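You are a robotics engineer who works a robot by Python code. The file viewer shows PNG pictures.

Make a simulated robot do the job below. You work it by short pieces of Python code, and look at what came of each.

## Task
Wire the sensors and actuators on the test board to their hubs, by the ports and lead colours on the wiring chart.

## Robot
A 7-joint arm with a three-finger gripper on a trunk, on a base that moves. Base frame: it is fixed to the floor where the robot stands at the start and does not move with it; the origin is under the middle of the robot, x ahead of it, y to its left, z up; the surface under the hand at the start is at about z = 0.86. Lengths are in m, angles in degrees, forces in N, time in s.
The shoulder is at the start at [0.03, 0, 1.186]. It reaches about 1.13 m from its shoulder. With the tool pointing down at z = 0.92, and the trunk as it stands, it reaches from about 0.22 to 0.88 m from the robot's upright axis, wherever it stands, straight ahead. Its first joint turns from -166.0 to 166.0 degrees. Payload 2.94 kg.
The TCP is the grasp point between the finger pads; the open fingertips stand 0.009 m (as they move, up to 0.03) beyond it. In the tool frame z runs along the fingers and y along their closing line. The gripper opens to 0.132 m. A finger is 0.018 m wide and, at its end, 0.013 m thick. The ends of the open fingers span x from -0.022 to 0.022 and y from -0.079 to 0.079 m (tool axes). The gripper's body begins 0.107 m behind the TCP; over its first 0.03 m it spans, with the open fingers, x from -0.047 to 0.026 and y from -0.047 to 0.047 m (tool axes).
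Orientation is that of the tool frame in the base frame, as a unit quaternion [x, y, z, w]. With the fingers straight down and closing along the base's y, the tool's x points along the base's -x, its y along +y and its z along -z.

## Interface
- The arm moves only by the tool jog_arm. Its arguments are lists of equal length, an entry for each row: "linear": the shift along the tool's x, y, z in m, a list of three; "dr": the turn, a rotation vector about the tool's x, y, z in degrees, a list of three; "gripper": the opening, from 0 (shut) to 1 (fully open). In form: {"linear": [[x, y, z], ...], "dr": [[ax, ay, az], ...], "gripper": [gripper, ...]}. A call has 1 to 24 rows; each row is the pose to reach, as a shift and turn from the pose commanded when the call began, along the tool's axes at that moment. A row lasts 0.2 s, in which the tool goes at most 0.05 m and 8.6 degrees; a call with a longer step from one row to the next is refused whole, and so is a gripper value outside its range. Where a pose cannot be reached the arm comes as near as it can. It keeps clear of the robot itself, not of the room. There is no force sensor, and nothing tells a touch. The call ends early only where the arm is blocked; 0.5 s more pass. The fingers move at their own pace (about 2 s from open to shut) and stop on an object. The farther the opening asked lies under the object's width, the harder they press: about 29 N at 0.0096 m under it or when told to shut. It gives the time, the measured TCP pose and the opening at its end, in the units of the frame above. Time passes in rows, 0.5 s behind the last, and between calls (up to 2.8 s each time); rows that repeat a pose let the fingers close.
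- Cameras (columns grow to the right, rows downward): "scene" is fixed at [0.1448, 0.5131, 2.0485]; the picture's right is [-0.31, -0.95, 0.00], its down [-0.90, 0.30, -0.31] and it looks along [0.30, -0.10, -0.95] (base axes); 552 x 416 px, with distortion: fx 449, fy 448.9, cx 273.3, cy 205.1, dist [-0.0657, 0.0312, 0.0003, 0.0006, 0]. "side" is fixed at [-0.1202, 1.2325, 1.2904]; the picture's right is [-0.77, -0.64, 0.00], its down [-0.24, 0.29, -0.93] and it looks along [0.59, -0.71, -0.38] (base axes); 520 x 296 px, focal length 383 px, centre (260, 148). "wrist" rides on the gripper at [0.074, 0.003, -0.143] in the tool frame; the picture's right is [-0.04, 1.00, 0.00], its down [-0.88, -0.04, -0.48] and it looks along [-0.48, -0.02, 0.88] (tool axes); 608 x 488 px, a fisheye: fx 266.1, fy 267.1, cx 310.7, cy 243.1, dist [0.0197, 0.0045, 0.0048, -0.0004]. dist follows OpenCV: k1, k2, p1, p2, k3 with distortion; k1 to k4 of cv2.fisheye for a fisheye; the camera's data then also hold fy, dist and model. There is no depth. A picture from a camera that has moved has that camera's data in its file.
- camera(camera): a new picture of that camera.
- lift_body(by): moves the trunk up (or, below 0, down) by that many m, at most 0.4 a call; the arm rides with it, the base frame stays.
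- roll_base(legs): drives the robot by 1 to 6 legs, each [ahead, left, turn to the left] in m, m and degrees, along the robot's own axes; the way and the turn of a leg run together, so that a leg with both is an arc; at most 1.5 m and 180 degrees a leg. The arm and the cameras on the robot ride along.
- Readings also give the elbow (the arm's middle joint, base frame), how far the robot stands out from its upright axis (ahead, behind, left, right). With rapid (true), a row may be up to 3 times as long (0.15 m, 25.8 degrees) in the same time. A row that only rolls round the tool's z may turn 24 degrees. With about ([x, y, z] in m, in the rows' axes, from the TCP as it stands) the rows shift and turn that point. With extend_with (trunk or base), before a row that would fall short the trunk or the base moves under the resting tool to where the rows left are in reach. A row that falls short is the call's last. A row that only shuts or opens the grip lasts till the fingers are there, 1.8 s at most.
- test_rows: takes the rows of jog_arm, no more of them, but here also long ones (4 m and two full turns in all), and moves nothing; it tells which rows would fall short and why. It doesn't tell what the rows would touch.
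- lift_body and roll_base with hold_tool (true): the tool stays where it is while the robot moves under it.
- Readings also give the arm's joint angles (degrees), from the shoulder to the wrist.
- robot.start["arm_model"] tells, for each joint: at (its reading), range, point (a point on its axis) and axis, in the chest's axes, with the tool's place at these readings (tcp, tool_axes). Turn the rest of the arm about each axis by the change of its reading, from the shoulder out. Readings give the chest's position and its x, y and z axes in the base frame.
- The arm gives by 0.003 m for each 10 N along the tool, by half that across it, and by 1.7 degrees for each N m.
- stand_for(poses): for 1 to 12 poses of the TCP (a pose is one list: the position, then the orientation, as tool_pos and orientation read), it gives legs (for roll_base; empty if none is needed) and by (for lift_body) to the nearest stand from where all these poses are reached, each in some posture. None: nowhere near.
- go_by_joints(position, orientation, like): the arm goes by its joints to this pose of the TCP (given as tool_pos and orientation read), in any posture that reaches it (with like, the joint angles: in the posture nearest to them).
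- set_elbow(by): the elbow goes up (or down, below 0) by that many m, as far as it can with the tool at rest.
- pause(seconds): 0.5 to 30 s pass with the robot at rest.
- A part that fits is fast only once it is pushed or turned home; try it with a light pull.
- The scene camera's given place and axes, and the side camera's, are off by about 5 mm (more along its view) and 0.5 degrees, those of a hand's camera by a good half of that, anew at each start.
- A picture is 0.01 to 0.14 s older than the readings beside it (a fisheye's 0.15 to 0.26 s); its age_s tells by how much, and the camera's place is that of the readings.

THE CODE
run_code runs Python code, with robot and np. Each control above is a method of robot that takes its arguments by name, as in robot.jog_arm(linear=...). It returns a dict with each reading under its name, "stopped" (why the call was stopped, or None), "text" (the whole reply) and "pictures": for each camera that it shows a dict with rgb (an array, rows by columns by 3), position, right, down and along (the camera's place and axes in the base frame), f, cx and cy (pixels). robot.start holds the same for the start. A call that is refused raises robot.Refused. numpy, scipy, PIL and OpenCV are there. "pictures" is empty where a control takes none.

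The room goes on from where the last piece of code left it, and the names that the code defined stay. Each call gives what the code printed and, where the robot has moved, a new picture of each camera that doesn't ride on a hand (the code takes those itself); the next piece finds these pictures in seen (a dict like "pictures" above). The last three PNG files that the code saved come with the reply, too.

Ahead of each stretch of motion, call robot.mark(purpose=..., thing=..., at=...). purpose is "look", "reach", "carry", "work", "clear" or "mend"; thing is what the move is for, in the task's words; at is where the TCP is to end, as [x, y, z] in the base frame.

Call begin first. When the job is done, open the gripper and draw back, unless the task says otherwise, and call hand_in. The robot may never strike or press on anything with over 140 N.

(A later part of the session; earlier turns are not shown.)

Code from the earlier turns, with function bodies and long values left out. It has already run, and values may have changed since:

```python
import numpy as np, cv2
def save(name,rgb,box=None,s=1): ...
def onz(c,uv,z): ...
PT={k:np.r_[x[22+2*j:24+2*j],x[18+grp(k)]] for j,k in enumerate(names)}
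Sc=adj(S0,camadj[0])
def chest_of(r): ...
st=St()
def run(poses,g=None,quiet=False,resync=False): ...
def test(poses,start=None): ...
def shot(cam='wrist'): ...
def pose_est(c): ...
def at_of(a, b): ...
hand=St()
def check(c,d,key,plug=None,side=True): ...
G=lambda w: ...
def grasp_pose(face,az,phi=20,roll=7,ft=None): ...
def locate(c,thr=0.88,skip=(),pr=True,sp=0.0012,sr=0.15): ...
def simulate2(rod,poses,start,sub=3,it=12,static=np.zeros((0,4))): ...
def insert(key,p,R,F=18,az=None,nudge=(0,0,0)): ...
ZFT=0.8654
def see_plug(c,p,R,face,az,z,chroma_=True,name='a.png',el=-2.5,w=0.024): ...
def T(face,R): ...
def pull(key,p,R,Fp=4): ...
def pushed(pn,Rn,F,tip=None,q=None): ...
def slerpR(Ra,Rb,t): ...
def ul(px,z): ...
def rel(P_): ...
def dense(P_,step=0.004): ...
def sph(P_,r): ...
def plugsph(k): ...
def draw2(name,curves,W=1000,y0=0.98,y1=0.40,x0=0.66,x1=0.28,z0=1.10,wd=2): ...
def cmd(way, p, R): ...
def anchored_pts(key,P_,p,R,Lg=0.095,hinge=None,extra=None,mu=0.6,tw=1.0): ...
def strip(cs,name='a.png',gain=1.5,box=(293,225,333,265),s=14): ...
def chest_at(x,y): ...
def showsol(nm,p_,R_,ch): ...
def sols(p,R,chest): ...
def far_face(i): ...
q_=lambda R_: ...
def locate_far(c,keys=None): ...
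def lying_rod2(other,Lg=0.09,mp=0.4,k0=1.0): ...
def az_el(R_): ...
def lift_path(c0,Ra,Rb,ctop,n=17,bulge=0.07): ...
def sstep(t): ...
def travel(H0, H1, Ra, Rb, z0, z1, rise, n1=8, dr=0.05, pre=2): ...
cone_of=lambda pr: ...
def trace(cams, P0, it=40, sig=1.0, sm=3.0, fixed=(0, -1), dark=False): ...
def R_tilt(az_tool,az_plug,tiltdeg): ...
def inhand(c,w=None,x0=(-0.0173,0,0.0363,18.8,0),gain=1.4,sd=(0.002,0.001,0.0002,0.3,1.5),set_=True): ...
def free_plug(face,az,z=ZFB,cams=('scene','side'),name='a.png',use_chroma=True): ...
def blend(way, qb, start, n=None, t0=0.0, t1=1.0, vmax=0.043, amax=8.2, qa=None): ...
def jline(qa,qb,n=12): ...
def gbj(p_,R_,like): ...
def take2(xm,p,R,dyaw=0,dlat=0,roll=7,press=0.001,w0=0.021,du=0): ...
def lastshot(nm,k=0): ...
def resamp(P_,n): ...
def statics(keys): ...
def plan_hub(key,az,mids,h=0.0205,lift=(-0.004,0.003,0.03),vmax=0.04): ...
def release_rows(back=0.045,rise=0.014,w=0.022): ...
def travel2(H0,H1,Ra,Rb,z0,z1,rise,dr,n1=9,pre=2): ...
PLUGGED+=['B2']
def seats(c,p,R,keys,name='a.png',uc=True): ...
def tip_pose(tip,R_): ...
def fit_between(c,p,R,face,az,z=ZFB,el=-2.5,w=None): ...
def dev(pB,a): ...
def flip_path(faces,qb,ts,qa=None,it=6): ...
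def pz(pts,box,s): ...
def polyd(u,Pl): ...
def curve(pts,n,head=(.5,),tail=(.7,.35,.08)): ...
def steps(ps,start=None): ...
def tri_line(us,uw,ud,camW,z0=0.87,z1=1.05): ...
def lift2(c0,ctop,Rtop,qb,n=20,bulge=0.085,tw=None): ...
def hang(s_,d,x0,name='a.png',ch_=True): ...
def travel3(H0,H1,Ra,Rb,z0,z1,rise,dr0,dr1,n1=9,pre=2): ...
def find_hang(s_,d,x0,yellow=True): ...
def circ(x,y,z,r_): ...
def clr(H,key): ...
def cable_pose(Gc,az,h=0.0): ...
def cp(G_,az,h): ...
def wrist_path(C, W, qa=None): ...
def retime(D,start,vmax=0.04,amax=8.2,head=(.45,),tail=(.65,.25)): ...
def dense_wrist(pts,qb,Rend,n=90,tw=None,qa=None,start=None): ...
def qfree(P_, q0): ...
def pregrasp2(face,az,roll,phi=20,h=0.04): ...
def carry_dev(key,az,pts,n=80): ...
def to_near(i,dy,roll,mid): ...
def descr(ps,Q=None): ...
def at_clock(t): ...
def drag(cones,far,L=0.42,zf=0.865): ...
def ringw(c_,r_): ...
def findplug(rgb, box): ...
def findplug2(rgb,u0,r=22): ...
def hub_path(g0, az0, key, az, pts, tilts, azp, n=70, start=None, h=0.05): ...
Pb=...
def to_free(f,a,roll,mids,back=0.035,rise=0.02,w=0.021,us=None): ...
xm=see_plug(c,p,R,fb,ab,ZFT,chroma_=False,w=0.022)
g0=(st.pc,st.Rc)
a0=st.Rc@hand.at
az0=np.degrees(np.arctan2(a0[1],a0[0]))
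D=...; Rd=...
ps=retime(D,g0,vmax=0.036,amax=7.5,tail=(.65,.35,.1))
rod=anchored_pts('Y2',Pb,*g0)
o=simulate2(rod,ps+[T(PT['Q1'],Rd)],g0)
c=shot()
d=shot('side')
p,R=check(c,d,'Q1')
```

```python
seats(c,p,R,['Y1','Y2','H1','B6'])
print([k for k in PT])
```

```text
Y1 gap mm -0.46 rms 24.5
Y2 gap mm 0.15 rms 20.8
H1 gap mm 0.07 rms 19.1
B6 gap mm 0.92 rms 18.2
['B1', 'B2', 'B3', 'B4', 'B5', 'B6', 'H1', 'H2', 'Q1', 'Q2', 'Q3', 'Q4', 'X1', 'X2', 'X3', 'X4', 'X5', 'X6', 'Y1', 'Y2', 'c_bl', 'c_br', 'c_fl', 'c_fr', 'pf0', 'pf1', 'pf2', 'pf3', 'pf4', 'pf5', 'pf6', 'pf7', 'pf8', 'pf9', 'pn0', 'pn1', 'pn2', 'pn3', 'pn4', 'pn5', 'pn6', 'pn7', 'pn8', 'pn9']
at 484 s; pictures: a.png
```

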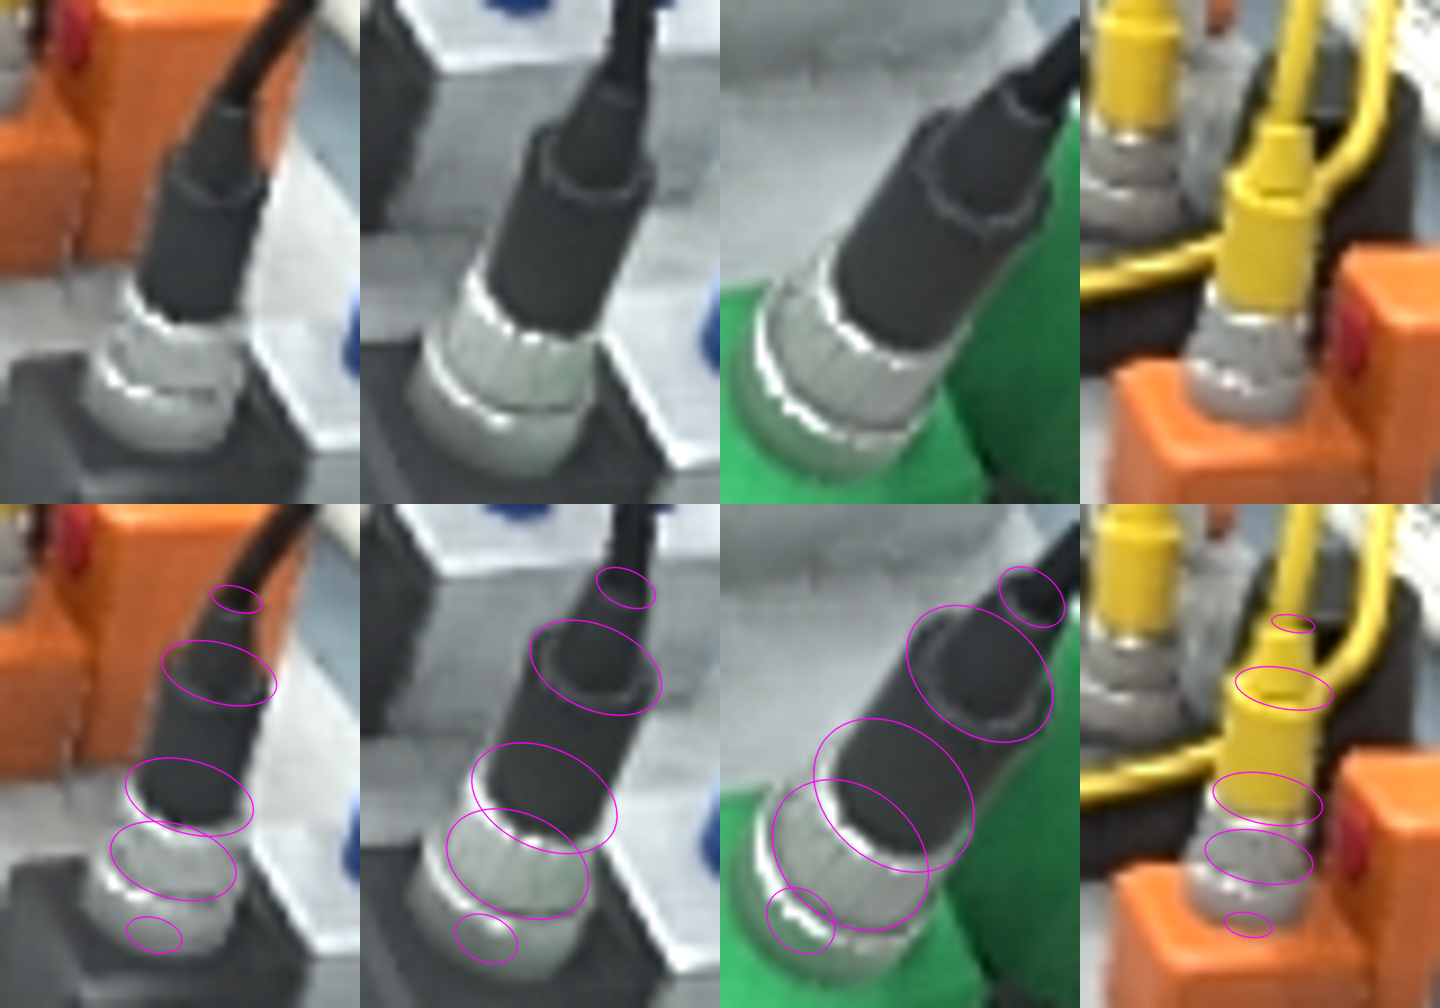

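```python
r=insert('Q1',p,R,F=13,az=85);cA=shot();d=shot('side');p,R=check(cA,d,'Q1')
```

```text
t 486.2 p [0.4095 0.391  0.9257] err mm [0.6 0.7 6. ] deg [ 1.04 -0.29  0.22] w 0.013 q [18.5, 40.0, 22.3, 110.9, 74.5, 73.2, 6.6] chest z 1.1785
tilt change [-1.7  0.2]
  locate ['Q3'] d mm [ 0.  -0.7 -0.7] deg [-0.01 -0.01  0.01] max res px 0.02 | true-cmd [ 0.6 -0.5  6.1] [ 1.02 -0.36  0.19]
tip-socket mm [  0.3   1.6 -14. ] axis [-0.2 -0.5]
at 487 s; pictures: scene, side, a.png, b.png
```

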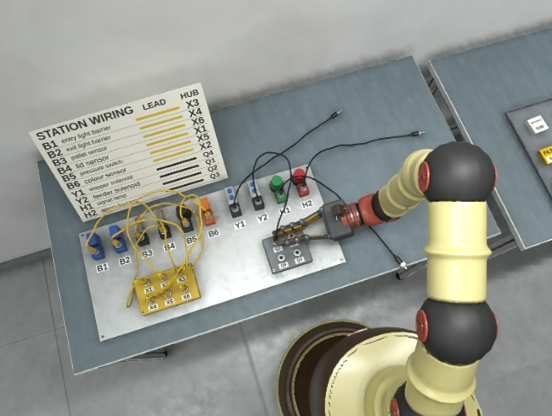

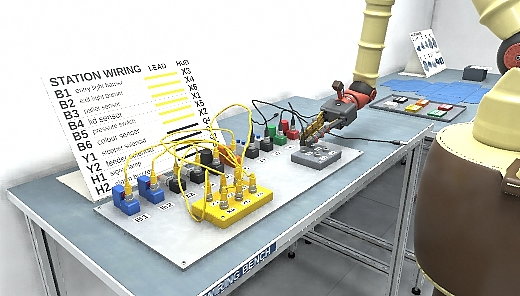

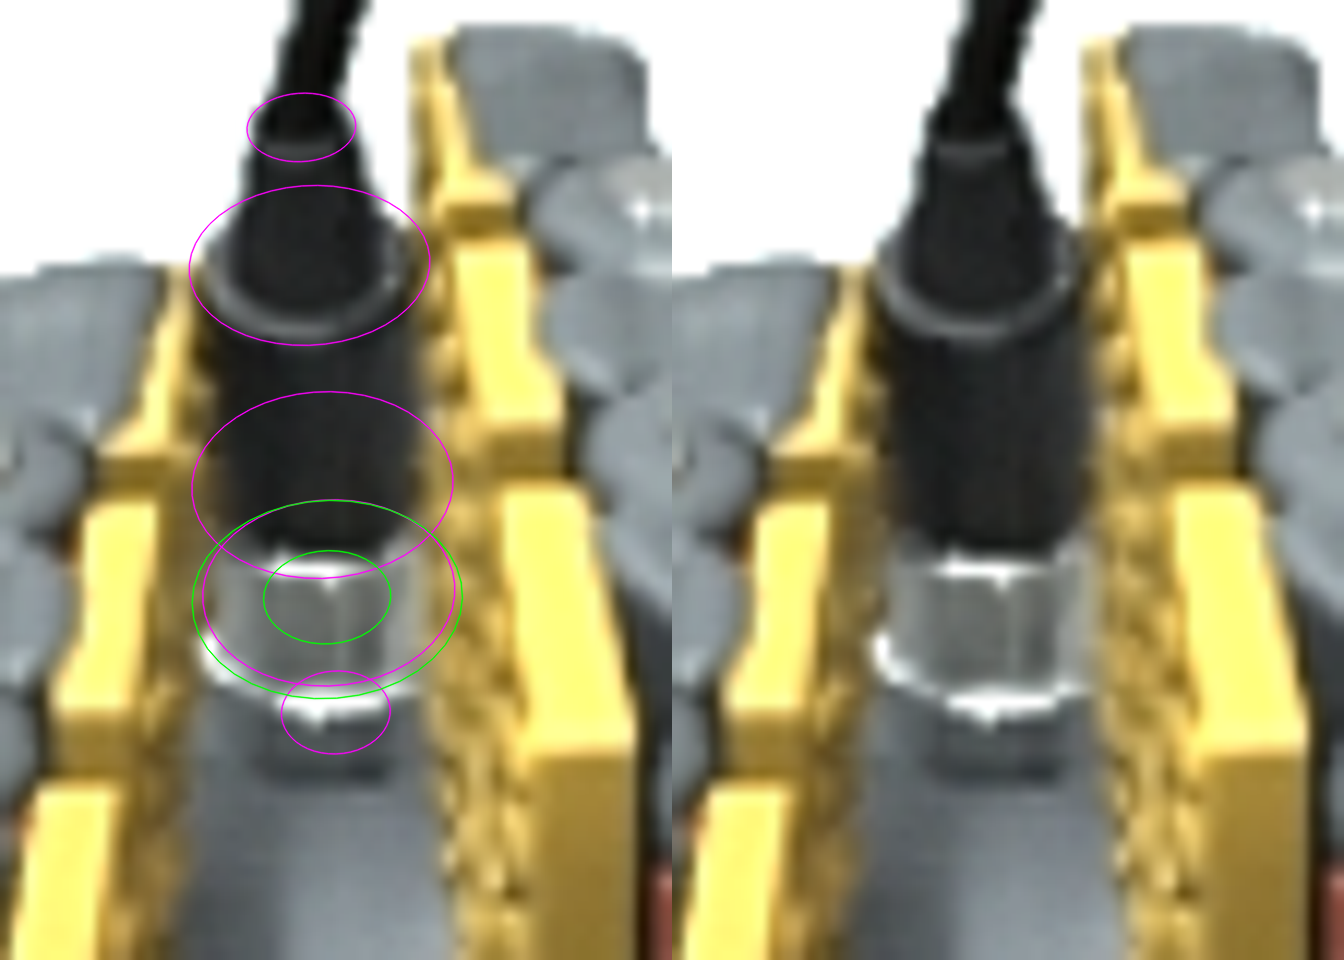

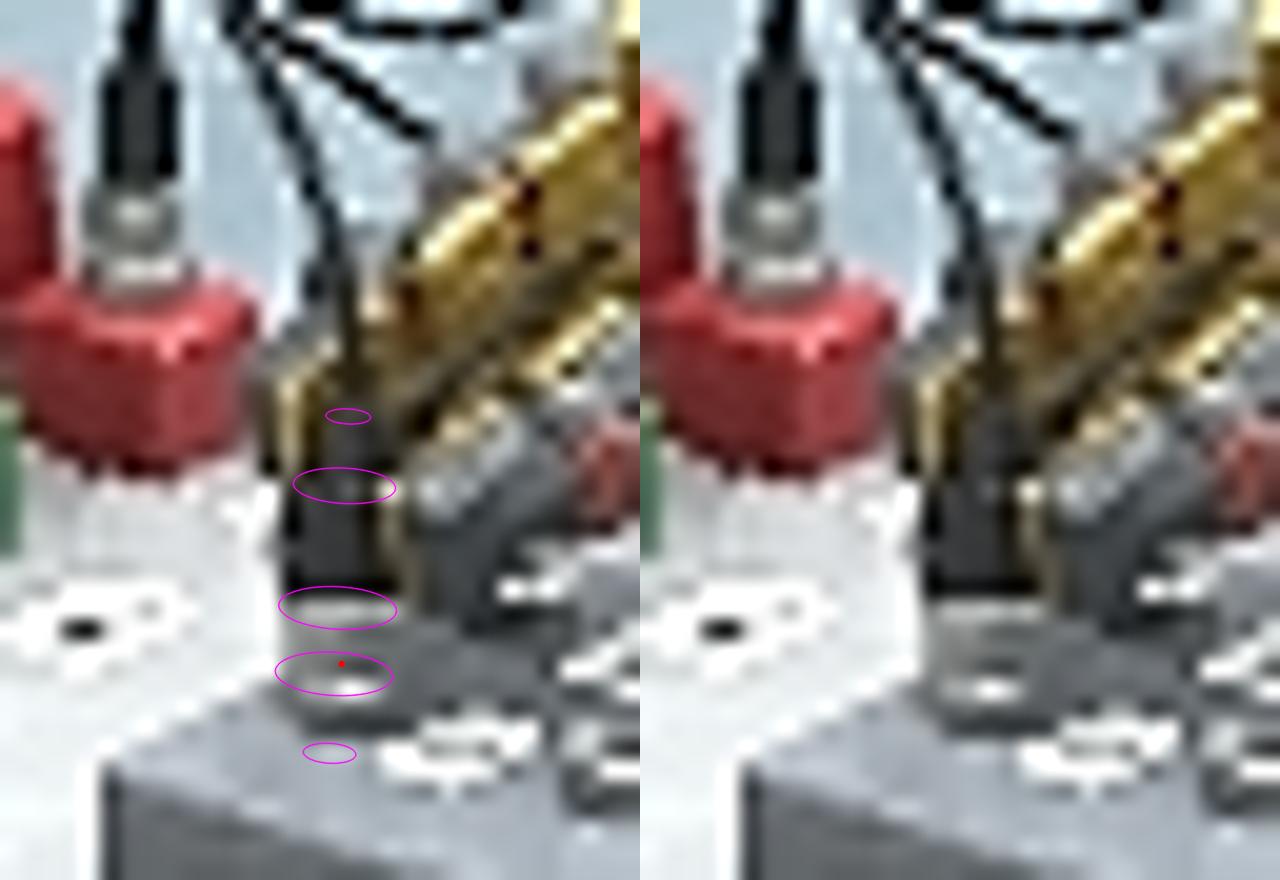

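```python
r=pull('Q1',p+[0,-0.0012,0.001],R,Fp=4.5);c=shot();strip([cA,c]);save('w.png',c['rgb'],None,2);s1=shot('scene');save('s.png',s1['rgb'],(200,70,480,290),4)
```

```text
t 490.5 p [0.4095 0.3912 0.926 ] err mm [ 0.4  0.3 -1. ] deg [-0.52 -0.09  0.2 ] w 0.013 q [18.5, 39.3, 22.4, 111.4, 74.6, 72.8, 6.4] chest z 1.1803
tilt change [0.7 0.3]
at 492 s; pictures: scene, side, a.png, w.png, s.png
```

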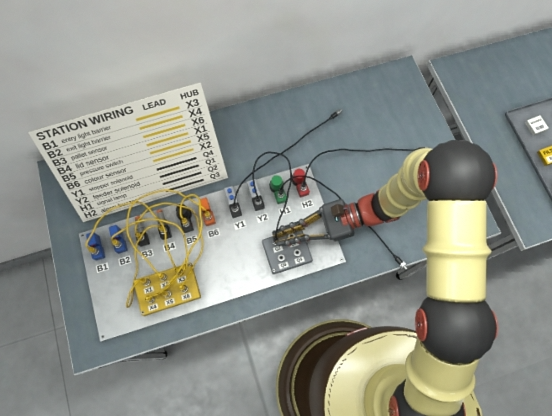

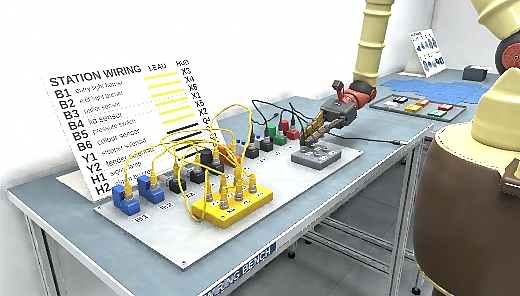

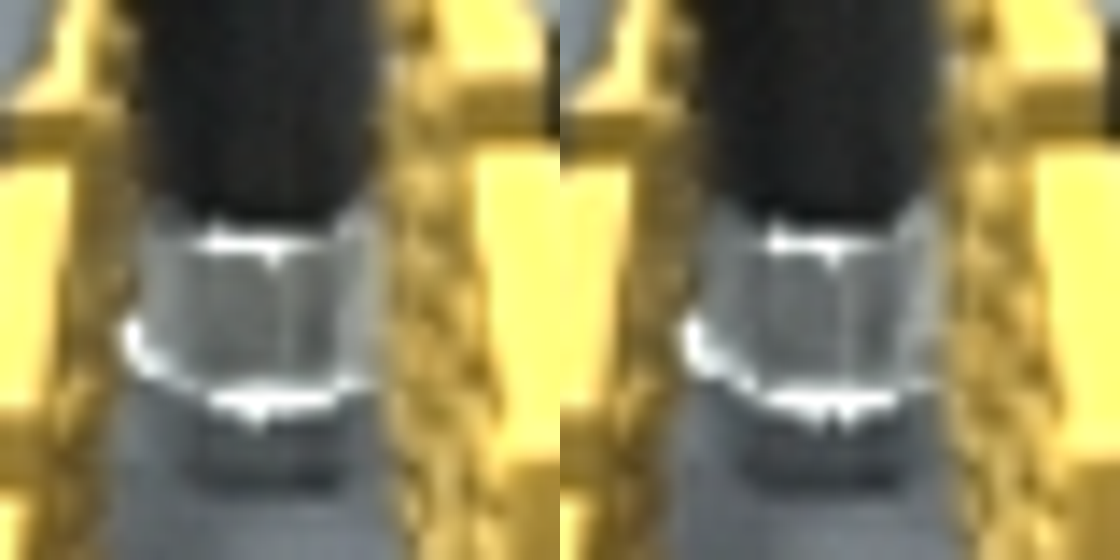

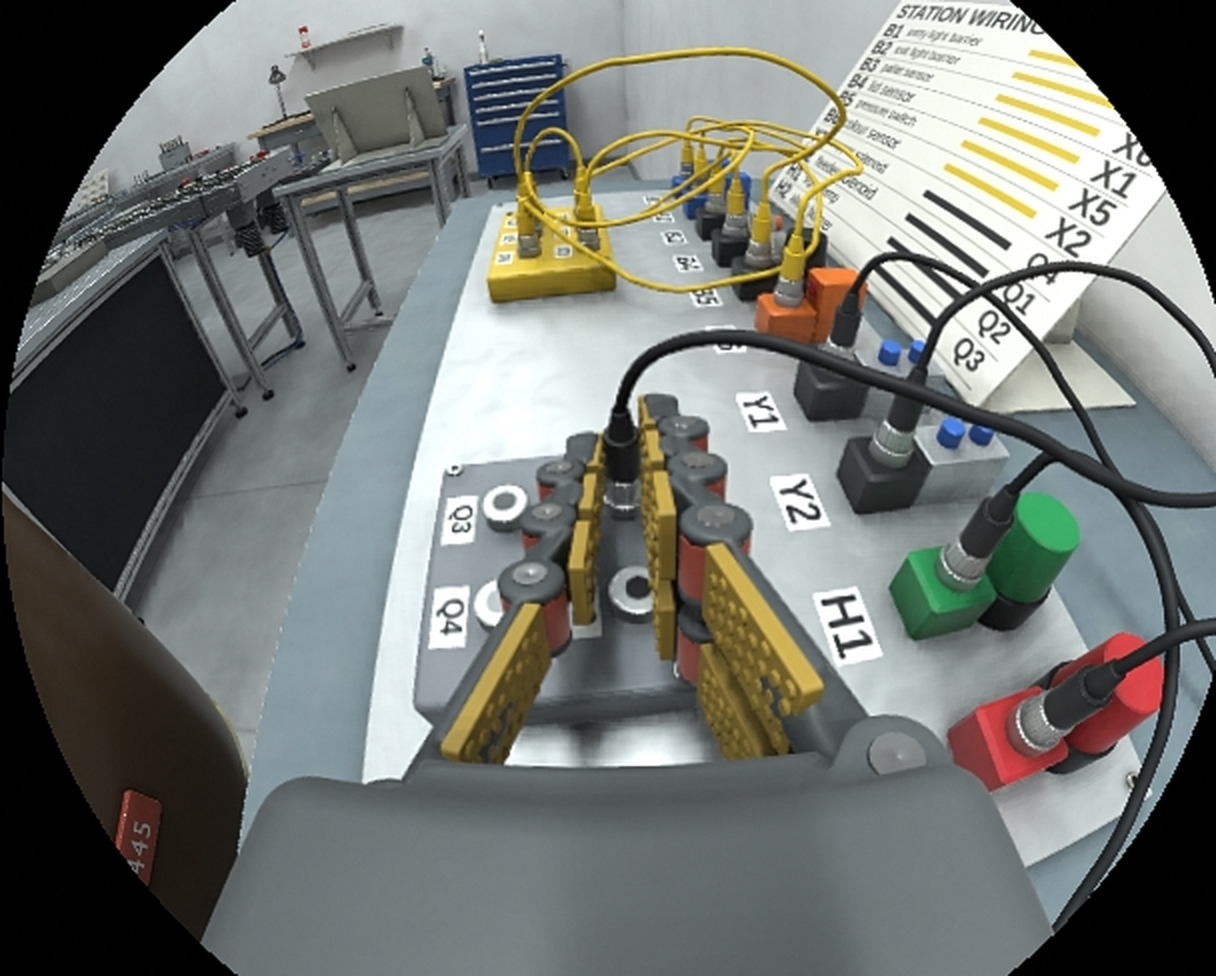

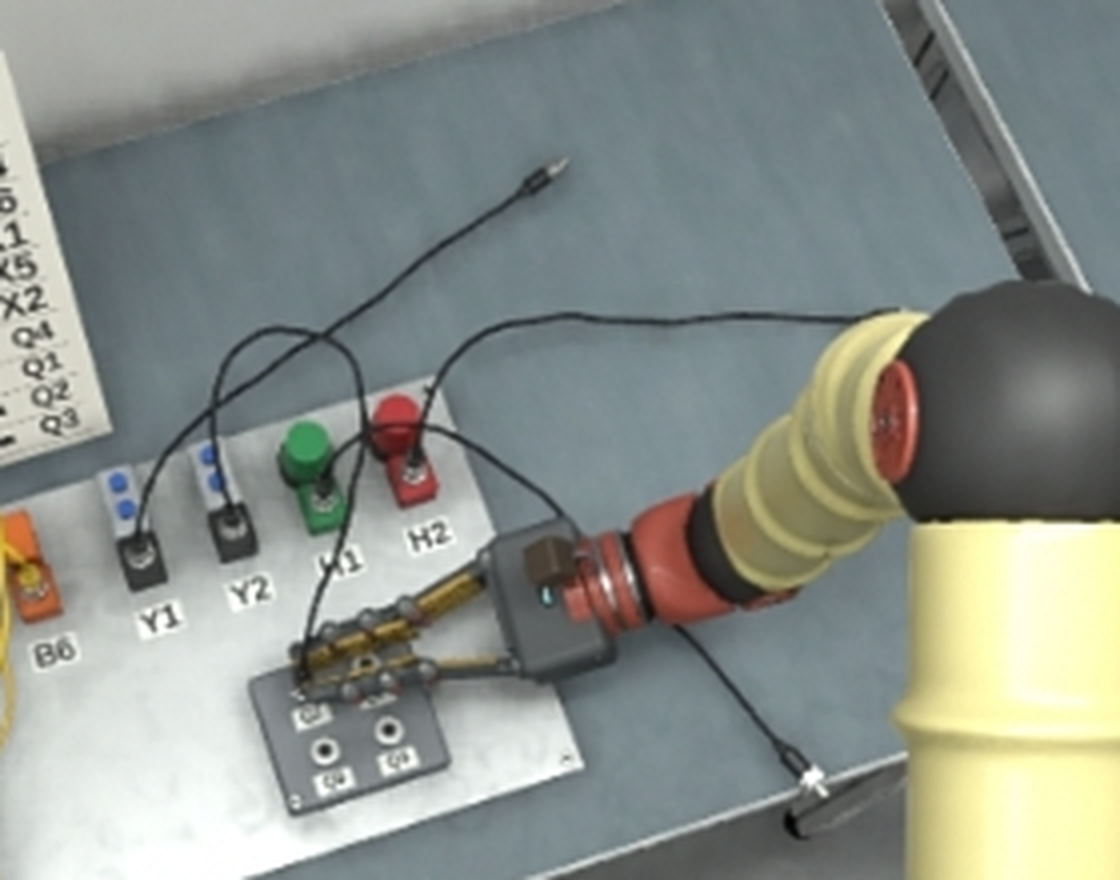

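```python
PLUGGED.append('Q1')
f=onz(Sc,np.array([[404.,266.]]),ZFT)[0];print(f)
xH1=free_plug(f,30,z=ZFT,cams=('scene','side'),name='b.png',use_chroma=False)
s2=shot('side');save('d.png',s2['rgb'],(220,70,440,190),5)
```

```text
[0.246  0.1089 0.8654]
free plug [ 0.2476  0.1083  0.8654 25.699  -2.4998] 31.2
at 497 s; pictures: b.png, d.png
```

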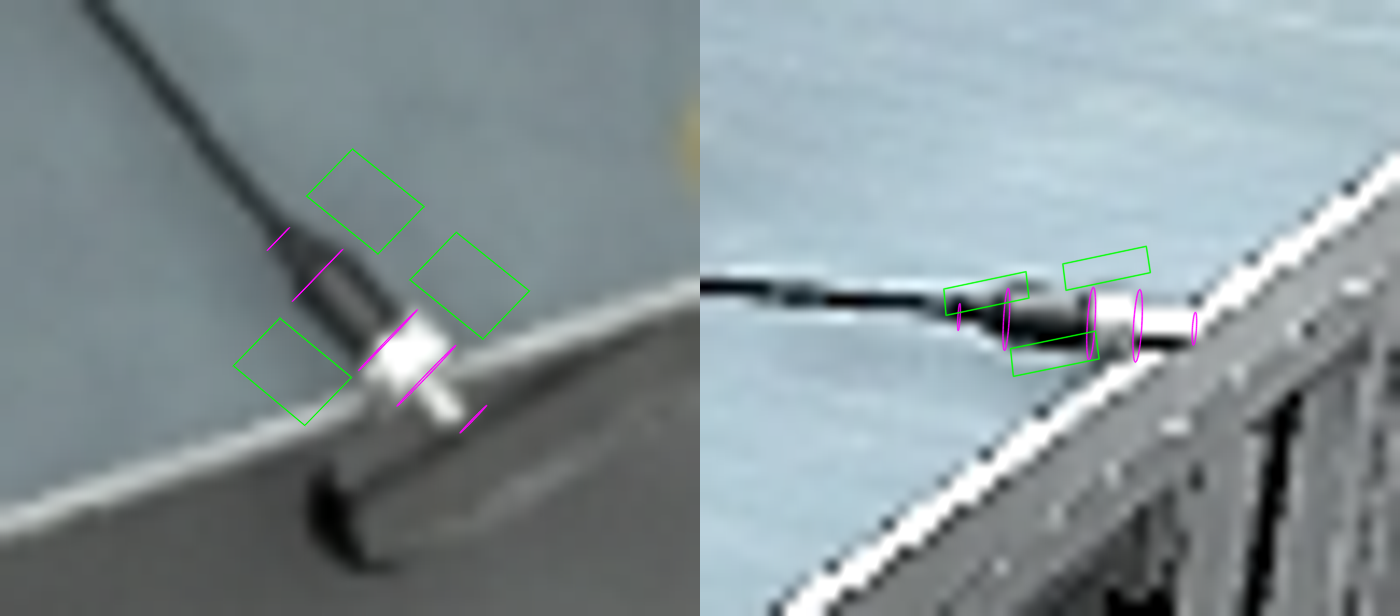

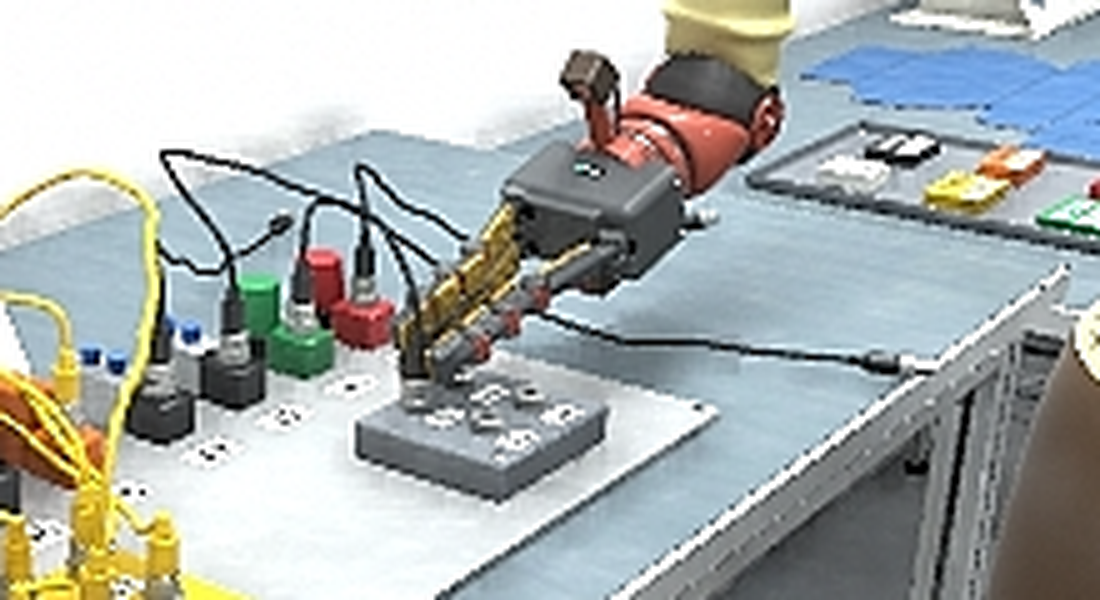

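```python
fH1=np.array([0.2485,0.1098,ZFT]);aH1=23
ch=chest_of(st.r)
print(np.round(qfree(grasp_pose(fH1,aH1),np.array([30,30,0,130,-20,45,150.])),0))
pre_,gs,ps=to_free(fH1,aH1,7,[(0.345,0.245,0.965)],back=0.04,rise=0.018)
print({k:v for k,v in st.r.items() if k not in('pictures','text')})
```

```text
[ 13.  32.   0. 136. -37.  30. 180.]
18 (np.float64(0.0301), np.float64(7.65))
[0.409 0.399 0.943] plug az -100 tilt   0 | fingers az   85 pitch  19 [ 21.  39.  22. 111.  72.  73.   8.   0.]
[0.4   0.357 0.96 ] plug az   54 tilt  10 | fingers az   81 pitch  28 [ 25.  32.  20. 117.  69.  66.  17.   0.]
[0.389 0.326 0.971] plug az   51 tilt  23 | fingers az   77 pitch  40 [ 26.  23.  17. 124.  66.  55.  30.   0.]
[0.376 0.292 0.981] plug az   47 tilt  36 | fingers az   74 pitch  53 [ 25.  16.  13. 129.  57.  45.  48.   0.]
[0.361 0.257 0.985] plug az   42 tilt  49 | fingers az   73 pitch  66 [ 22.  12.   8. 133.  42.  37.  72.   0.]
[0.34  0.22  0.961] plug az   38 tilt  62 | fingers az   79 pitch  79 [ 19.  13.   6. 135.  23.  30.  99.   0.]
[0.317 0.181 0.937] plug az   32 tilt  75 | fingers az -180 pitch  86 [ 16.  16.   5. 136.  -3.  28. 133.   0.]
[0.293 0.142 0.914] plug az   26 tilt  86 | fingers az -140 pitch  74 [ 14.  19.   7. 133. -25.  32. 164.   0.]
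[0.283 0.126 0.906] plug az   23 tilt  91 | fingers az -139 pitch  69 [ 13.  16.  17. 127. -30.  36. 172.   0.]
every row is in reach
{'stopped': None, 'clock': 490.5, 'tool_pos': [0.4095, 0.3912, 0.926], 'orientation': [0.599, 0.55, 0.43, -0.391], 'width': 0.013, 'joint angles': [18.5, 39.3, 22.4, 111.4, 74.6, 72.8, 6.4], 'elbow': [0.2997, 0.169, 1.4225], "joints allow a turn about the tool's z of": [160.0, -180.0], 'trunk travel left (down, up)': [-0.244, 0.296], 'robot x, y, heading': [-0.0716, 0.2828, 0.3], 'stands out': [0.52, 0.273, 0.273, 0.27], 'chest position': [-0.0687, 0.2805, 1.1803], 'chest axes': [[1.0, -0.0007, -0.0054], [0.0007, 1.0, -0.0001], [0.0054, 0.0001, 1.0]]}
at 500 s; pictures: scene, side
```

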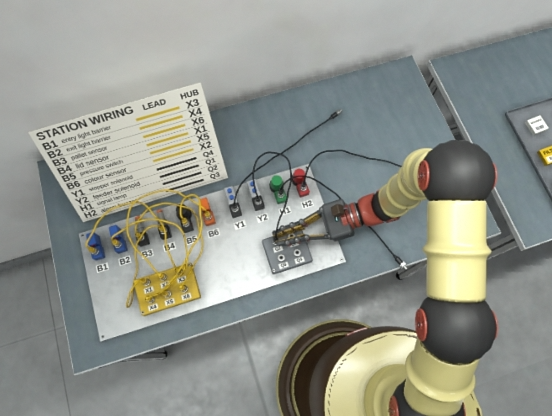

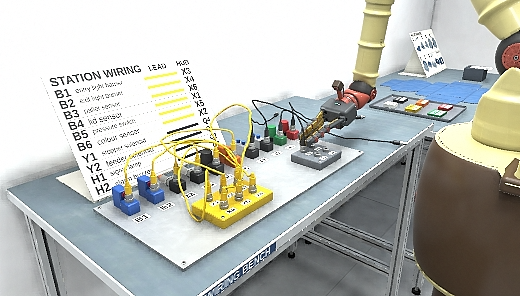

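```python
print([j['range'] for j in robot.start['arm_model']['joints']] if 'joints' in robot.start['arm_model'] else robot.start['arm_model'])
for roll,dy,phi in[(7,0,20),(7,4,20),(4,3,20),(2,3,20),(0,3,20),(4,3,17),(3,4,18)]:
    gp=grasp_pose(fH1,aH1+dy,phi,roll)
    print(roll,dy,phi,[np.round(qfree(gp,np.array([30,30,j3,130,-20,45,150.]))[[4,5,6]],0) for j3 in(-10,0,10,20)])
```

```text
{'at': [-9.38, -5.39, 19.62, 113.65, 0.0, 52.0, 9.38], 'range': [[-164.0, 164.0], [-84.0, 118.0], [-26.0, 95.0], [2.0, 147.0], [-164.0, 164.0], [-115.0, 115.0], [-172.0, 172.0]], 'point': [[0.0269, -0.0014, -0.1768], [0.0264, -0.0016, 0.0012], [0.005, -0.0054, 0.2237], [0.0984, 0.0099, 0.4305], [0.2266, 0.0311, 0.3826], [0.4457, 0.0674, 0.211], [0.4461, 0.0676, 0.141]], 'axis': [[0.003, 0.0014, -1.0], [-0.1629, 0.9866, 0.0009], [-0.1629, 0.9866, 0.0009], [-0.1629, 0.9866, 0.0009], [0.7806, 0.1294, -0.6114], [-0.1629, 0.9866, 0.0009], [0.0051, 0.0017, -1.0]], 'slides': [False, False, False, False, False, False, False], 'tcp': [0.4471, 0.0679, -0.057], 'tool_axes': [[-1.0, 0.0, -0.0051], [0.0, 1.0, 0.0017], [0.0051, 0.0017, -1.0]]}
7 0 20 [array([-37.,  29., 180.]), array([-37.,  30., 180.]), array([-36.,  30., 179.]), array([-34.,  32., 177.])]
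7 4 20 [array([-40.,  28., 180.]), array([-40.,  29., 180.]), array([-39.,  29., 178.]), array([-37.,  31., 177.])]
4 3 20 [array([-33.,  30., 172.]), array([-33.,  30., 172.]), array([-32.,  31., 171.]), array([-31.,  32., 169.])]
2 3 20 [array([-30.,  30., 167.]), array([-29.,  31., 167.]), array([-29.,  32., 166.]), array([-28.,  33., 165.])]
0 3 20 [array([-26.,  31., 162.]), array([-26.,  32., 162.]), array([-25.,  33., 161.]), array([-24.,  34., 160.])]
4 3 17 [array([-34.,  26., 171.]), array([-33.,  26., 171.]), array([-32.,  27., 170.]), array([-31.,  28., 168.])]
3 4 18 [array([-32.,  28., 169.]), array([-32.,  28., 168.]), array([-31.,  29., 167.]), array([-30.,  30., 166.])]
at 500 s; pictures: none, as the robot has not moved
```

```python
pre_,gs,ps=to_free(fH1,aH1+2,4,[(0.345,0.245,0.965)],back=0.04,rise=0.018)
robot.mark(purpose='clear',thing='plug in Q1',at=ps[1][0].tolist())
r=run(pre_,g=gs)
robot.mark(purpose='reach',thing="free plug of H1's black lead",at=ps[-1][0].tolist())
r=run(ps,g=[G(0.021)]*3+[G(0.025)]*(len(ps)-3))
c=shot();p,R=locate(c);print(p-st.pc);xm=see_plug(c,p,R,fH1,aH1,ZFT,chroma_=False,w=0.023)
save('w.png',c['rgb'],None,2)
```

```text
18 (np.float64(0.0301), np.float64(7.5))
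[0.409 0.399 0.943] plug az -100 tilt   0 | fingers az   85 pitch  19 [ 21.  39.  22. 111.  72.  73.   8.   0.]
[0.4   0.357 0.96 ] plug az   54 tilt  10 | fingers az   81 pitch  28 [ 25.  32.  20. 117.  68.  66.  17.   0.]
[0.388 0.326 0.971] plug az   51 tilt  23 | fingers az   78 pitch  40 [ 26.  23.  17. 123.  65.  56.  30.   0.]
[0.376 0.293 0.981] plug az   47 tilt  36 | fingers az   76 pitch  52 [ 25.  17.  13. 128.  56.  46.  48.   0.]
[0.361 0.258 0.986] plug az   43 tilt  49 | fingers az   76 pitch  65 [ 23.  13.   8. 132.  42.  39.  71.   0.]
[0.34  0.22  0.961] plug az   39 tilt  62 | fingers az   85 pitch  77 [ 20.  13.   6. 134.  24.  32.  96.   0.]
[0.317 0.182 0.937] plug az   34 tilt  74 | fingers az  161 pitch  84 [ 17.  16.   5. 134.   0.  30. 127.   0.]
[0.293 0.143 0.914] plug az   28 tilt  86 | fingers az -148 pitch  75 [ 15.  20.   7. 132. -21.  33. 156.   0.]
[0.283 0.127 0.906] plug az   25 tilt  91 | fingers az -144 pitch  70 [ 14.  22.   8. 131. -27.  36. 166.   0.]
every row is in reach
t 504.4 p [0.4095 0.3907 0.9252] err mm [ 0.5 -0.   0.5] deg [-0.09 -0.14  0.24] w 0.0206 q [18.5, 39.5, 22.5, 111.2, 74.5, 72.9, 6.4] chest z 1.1798
t 508.3 p [0.275  0.1246 0.9364] err mm [ 0.3 -0.4  2.1] deg [-0.04 -0.23  0.14] w 0.0245 q [14.6, 19.3, 10.8, 130.0, -27.2, 35.9, 165.4] chest z 1.1787
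  no sockets seen
[-0.0009 -0.0015  0.0024]
plug [ 0.245   0.1082  0.8654 20.9684 -2.4997] rms 15.6 moved [-3.5 -1.6 -0. ]
at 509 s; pictures: scene, side, a.png, w.png
```

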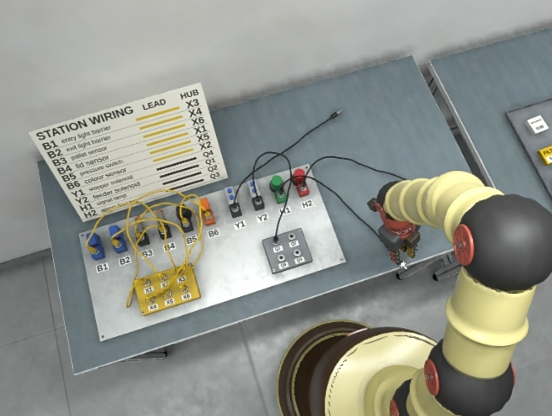

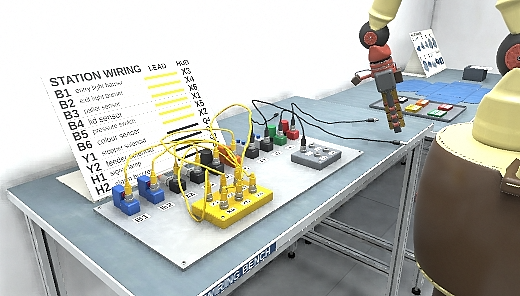

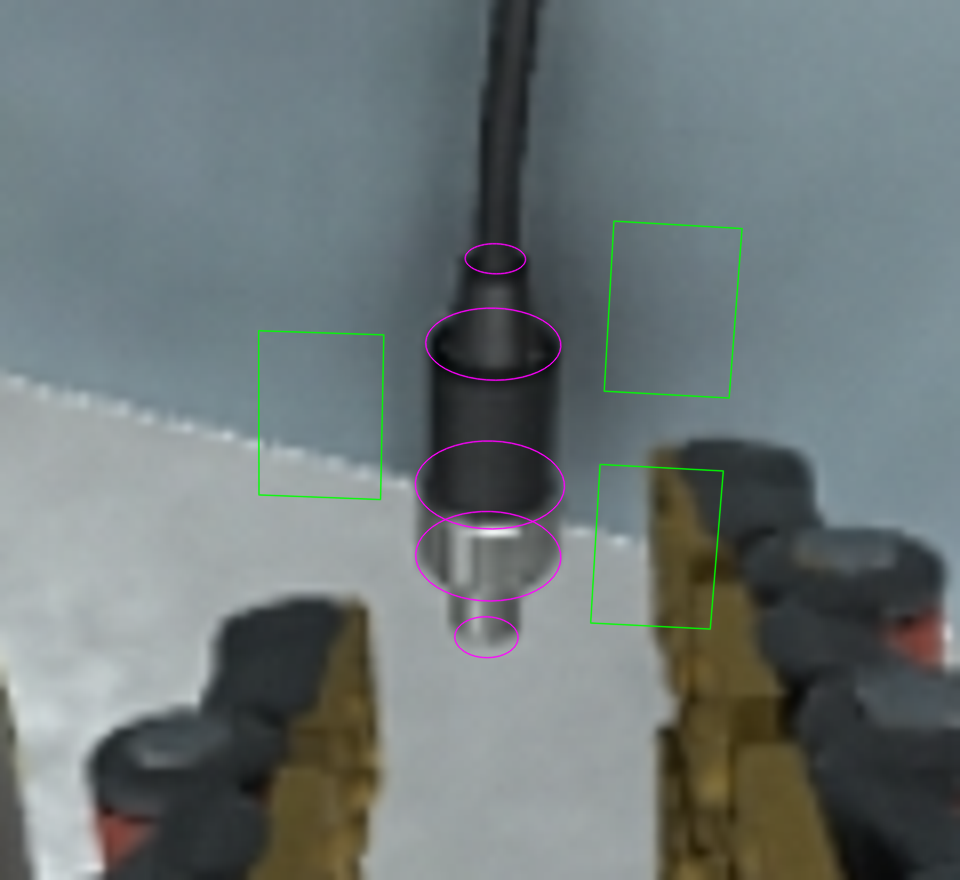

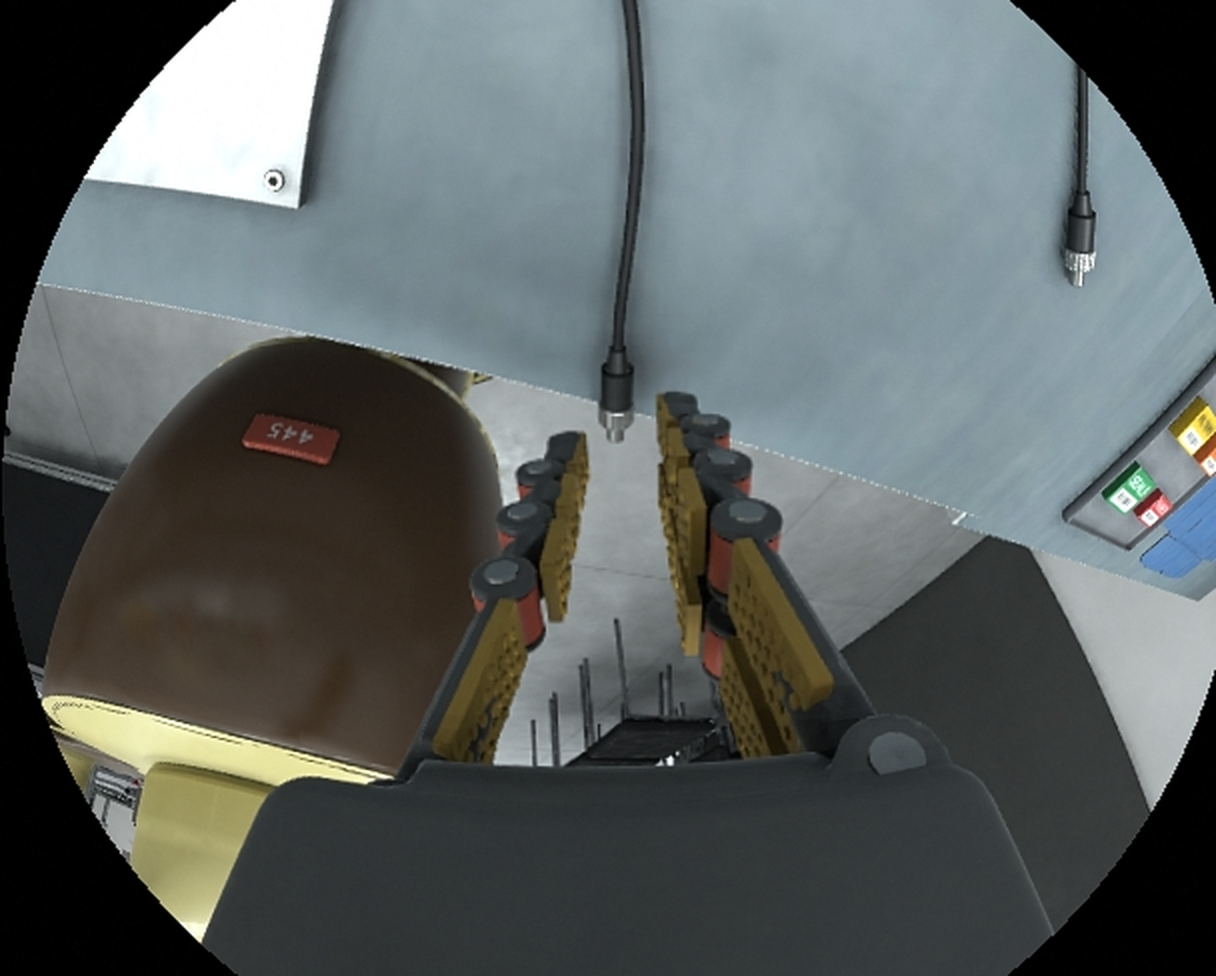

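```python
c=shot();p,R=pose_est(c);xm2=see_plug(c,p,R,xm[:3],xm[3],ZFT-0.001,chroma_=False,w=0.023,el=0.0,name='b.png')
if np.linalg.norm(xm2[:2]-xm[:2])<0.003:
    xm=xm2.copy();xm[2]=ZFT
    c=take2(xm,p,R,dyaw=1.5,roll=4,w0=0.023,press=0.0015)
```

```text
plug [ 0.2453  0.1082  0.8644 21.1136 -0.0004] rms 13.8 moved [ 0.3 -0.  -1. ]
t 514.6 p [0.273  0.1203 0.8934] err mm [ 0.9 -1.6  3.6] deg [-0.39  0.06  0.11] w 0.0127 q [15.4, 23.9, 14.1, 127.3, -30.2, 32.0, 171.0] chest z 1.1787
tilt [-0.2 -0.3]
in hand [-0.0163 -0.0006  0.0364 18.5343  0.1767] 13.1
at 515 s; pictures: scene, side, b.png, a.png
```

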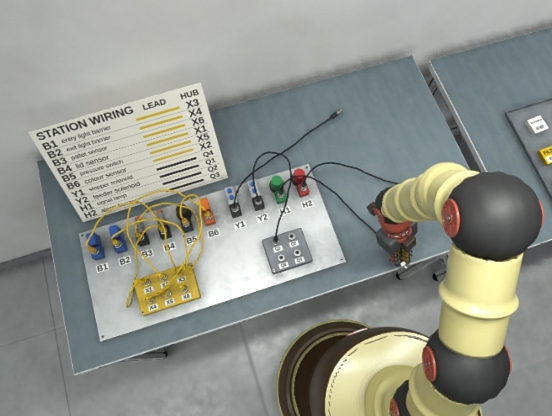

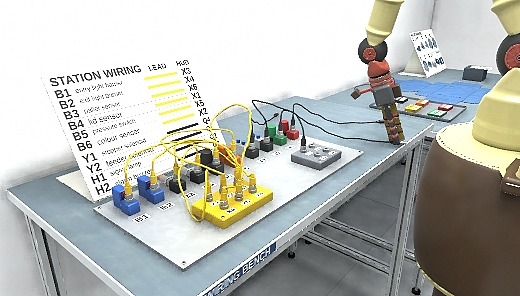

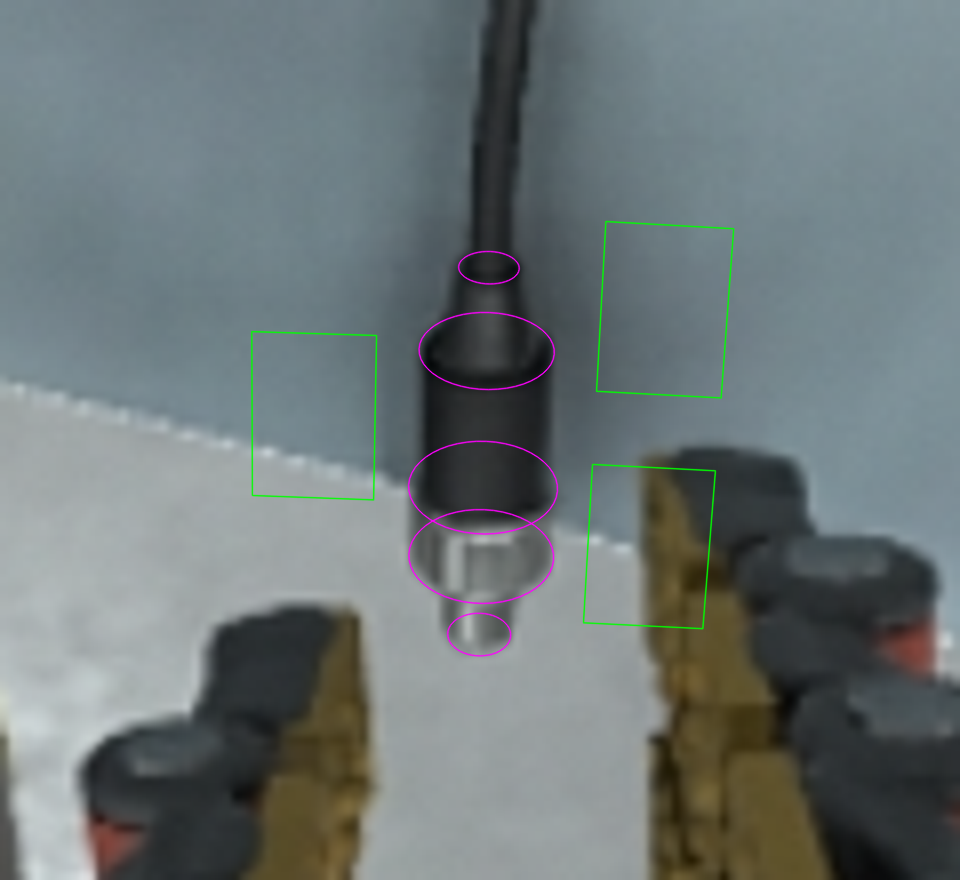

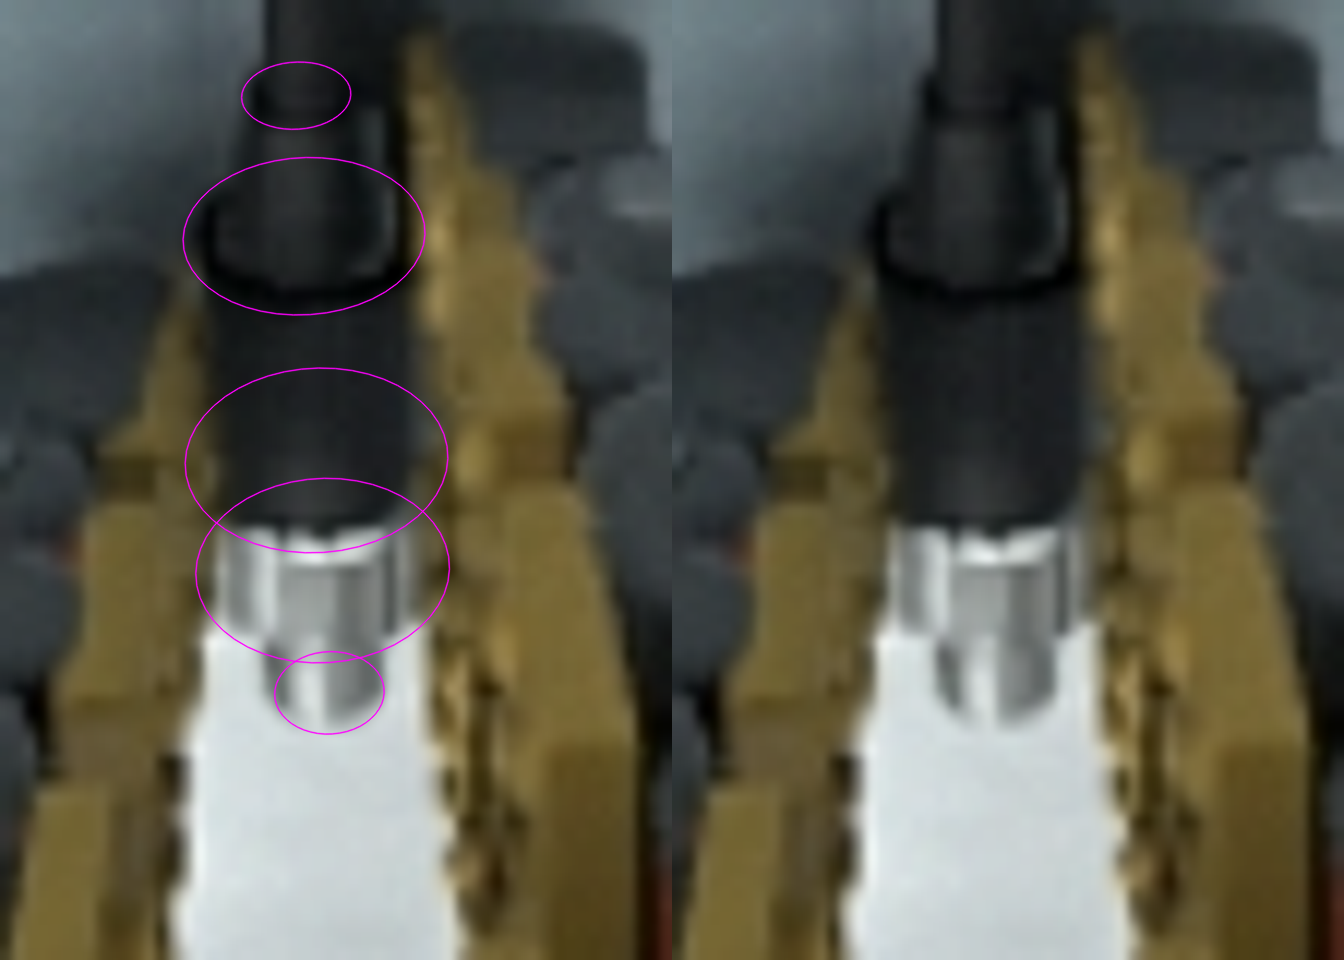

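```python
s1=shot('scene');s2=shot('side');save('s.png',s1['rgb'],(220,110,460,290),5);save('d.png',s2['rgb'],(230,80,420,180),6)
hand.ft=np.array([-0.0160,-0.0007,0.0363]);hand.at=at_of(19,0.4)
g0=(st.pc,st.Rc);a0=st.Rc@hand.at;az0=np.degrees(np.arctan2(a0[1],a0[0]));print(az0)
D,Rd=hub_path(g0,az0,'Q2',88,[(.295,.14,.945),(.335,.215,1.015),(.39,.32,1.025)],[76,52,22],[24,25,25])
ps=retime(D,g0,vmax=0.036,amax=7.5,tail=(.65,.35,.1));print(len(ps),steps(ps));descr(ps[::2]);print(test(ps))
PH1=np.array([(0.536,0.356,0.959),(0.546,0.335,0.96),(0.553,0.30,0.95),(0.54,0.26,0.925),(0.50,0.22,0.89),(0.44,0.185,0.862),(0.36,0.15,0.86)])
stat=np.array([[0.532,0.298,z,0.007 if z<0.93 else 0.003] for z in np.arange(0.905,0.975,0.004)]+[[0.412,0.417,z,0.007 if z<0.93 else 0.003] for z in np.arange(0.905,0.96,0.004)])
rod=anchored_pts('H1',PH1,*g0,extra=stat);o=simulate2(rod,ps+[T(PT['Q2'],Rd)],g0,static=stat);draw2('a.png',o[::3]+[o[-1]],W=800,y0=0.60,y1=0.0,x0=0.72,x1=0.24,z0=1.2)
```

```text
21.95397876857545
19 (np.float64(0.0297), np.float64(7.21))
[0.283 0.125 0.875] plug az   23 tilt  89 | fingers az -152 pitch  72 [ 17.  23.  12. 128. -25.  32. 163.   0.]
[0.292 0.136 0.934] plug az   24 tilt  79 | fingers az  160 pitch  79 [ 25.  17.   7. 131.  -2.  36. 130.   0.]
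[0.308 0.163 0.978] plug az   25 tilt  68 | fingers az  107 pitch  74 [ 30.  15.   5. 130.  16.  43. 105.   0.]
[0.327 0.2   1.007] plug az   26 tilt  56 | fingers az   90 pitch  63 [ 32.  15.   5. 129.  30.  51.  87.   0.]
[0.349 0.24  1.025] plug az   26 tilt  45 | fingers az   85 pitch  51 [ 32.  17.   6. 127.  41.  58.  71.   0.]
[0.371 0.282 1.031] plug az   25 tilt  33 | fingers az   84 pitch  40 [ 31.  22.   8. 125.  50.  64.  56.   0.]
[0.391 0.322 1.024] plug az   25 tilt  21 | fingers az   85 pitch  31 [ 28.  27.  10. 121.  58.  69.  40.   0.]
[0.405 0.355 1.003] plug az   25 tilt   9 | fingers az   86 pitch  23 [ 25.  34.  13. 116.  63.  73.  23.   0.]
[0.412 0.373 0.975] plug az  -93 tilt   0 | fingers az   88 pitch  19 [ 23.  40.  15. 112.  66.  76.  12.   0.]
[0.412 0.373 0.959] plug az -117 tilt   0 | fingers az   88 pitch  19 [ 23.  42.  16. 111.  66.  75.  11.   0.]
every row is in reach
at 519 s; pictures: scene, side, s.png, d.png, a.png
```

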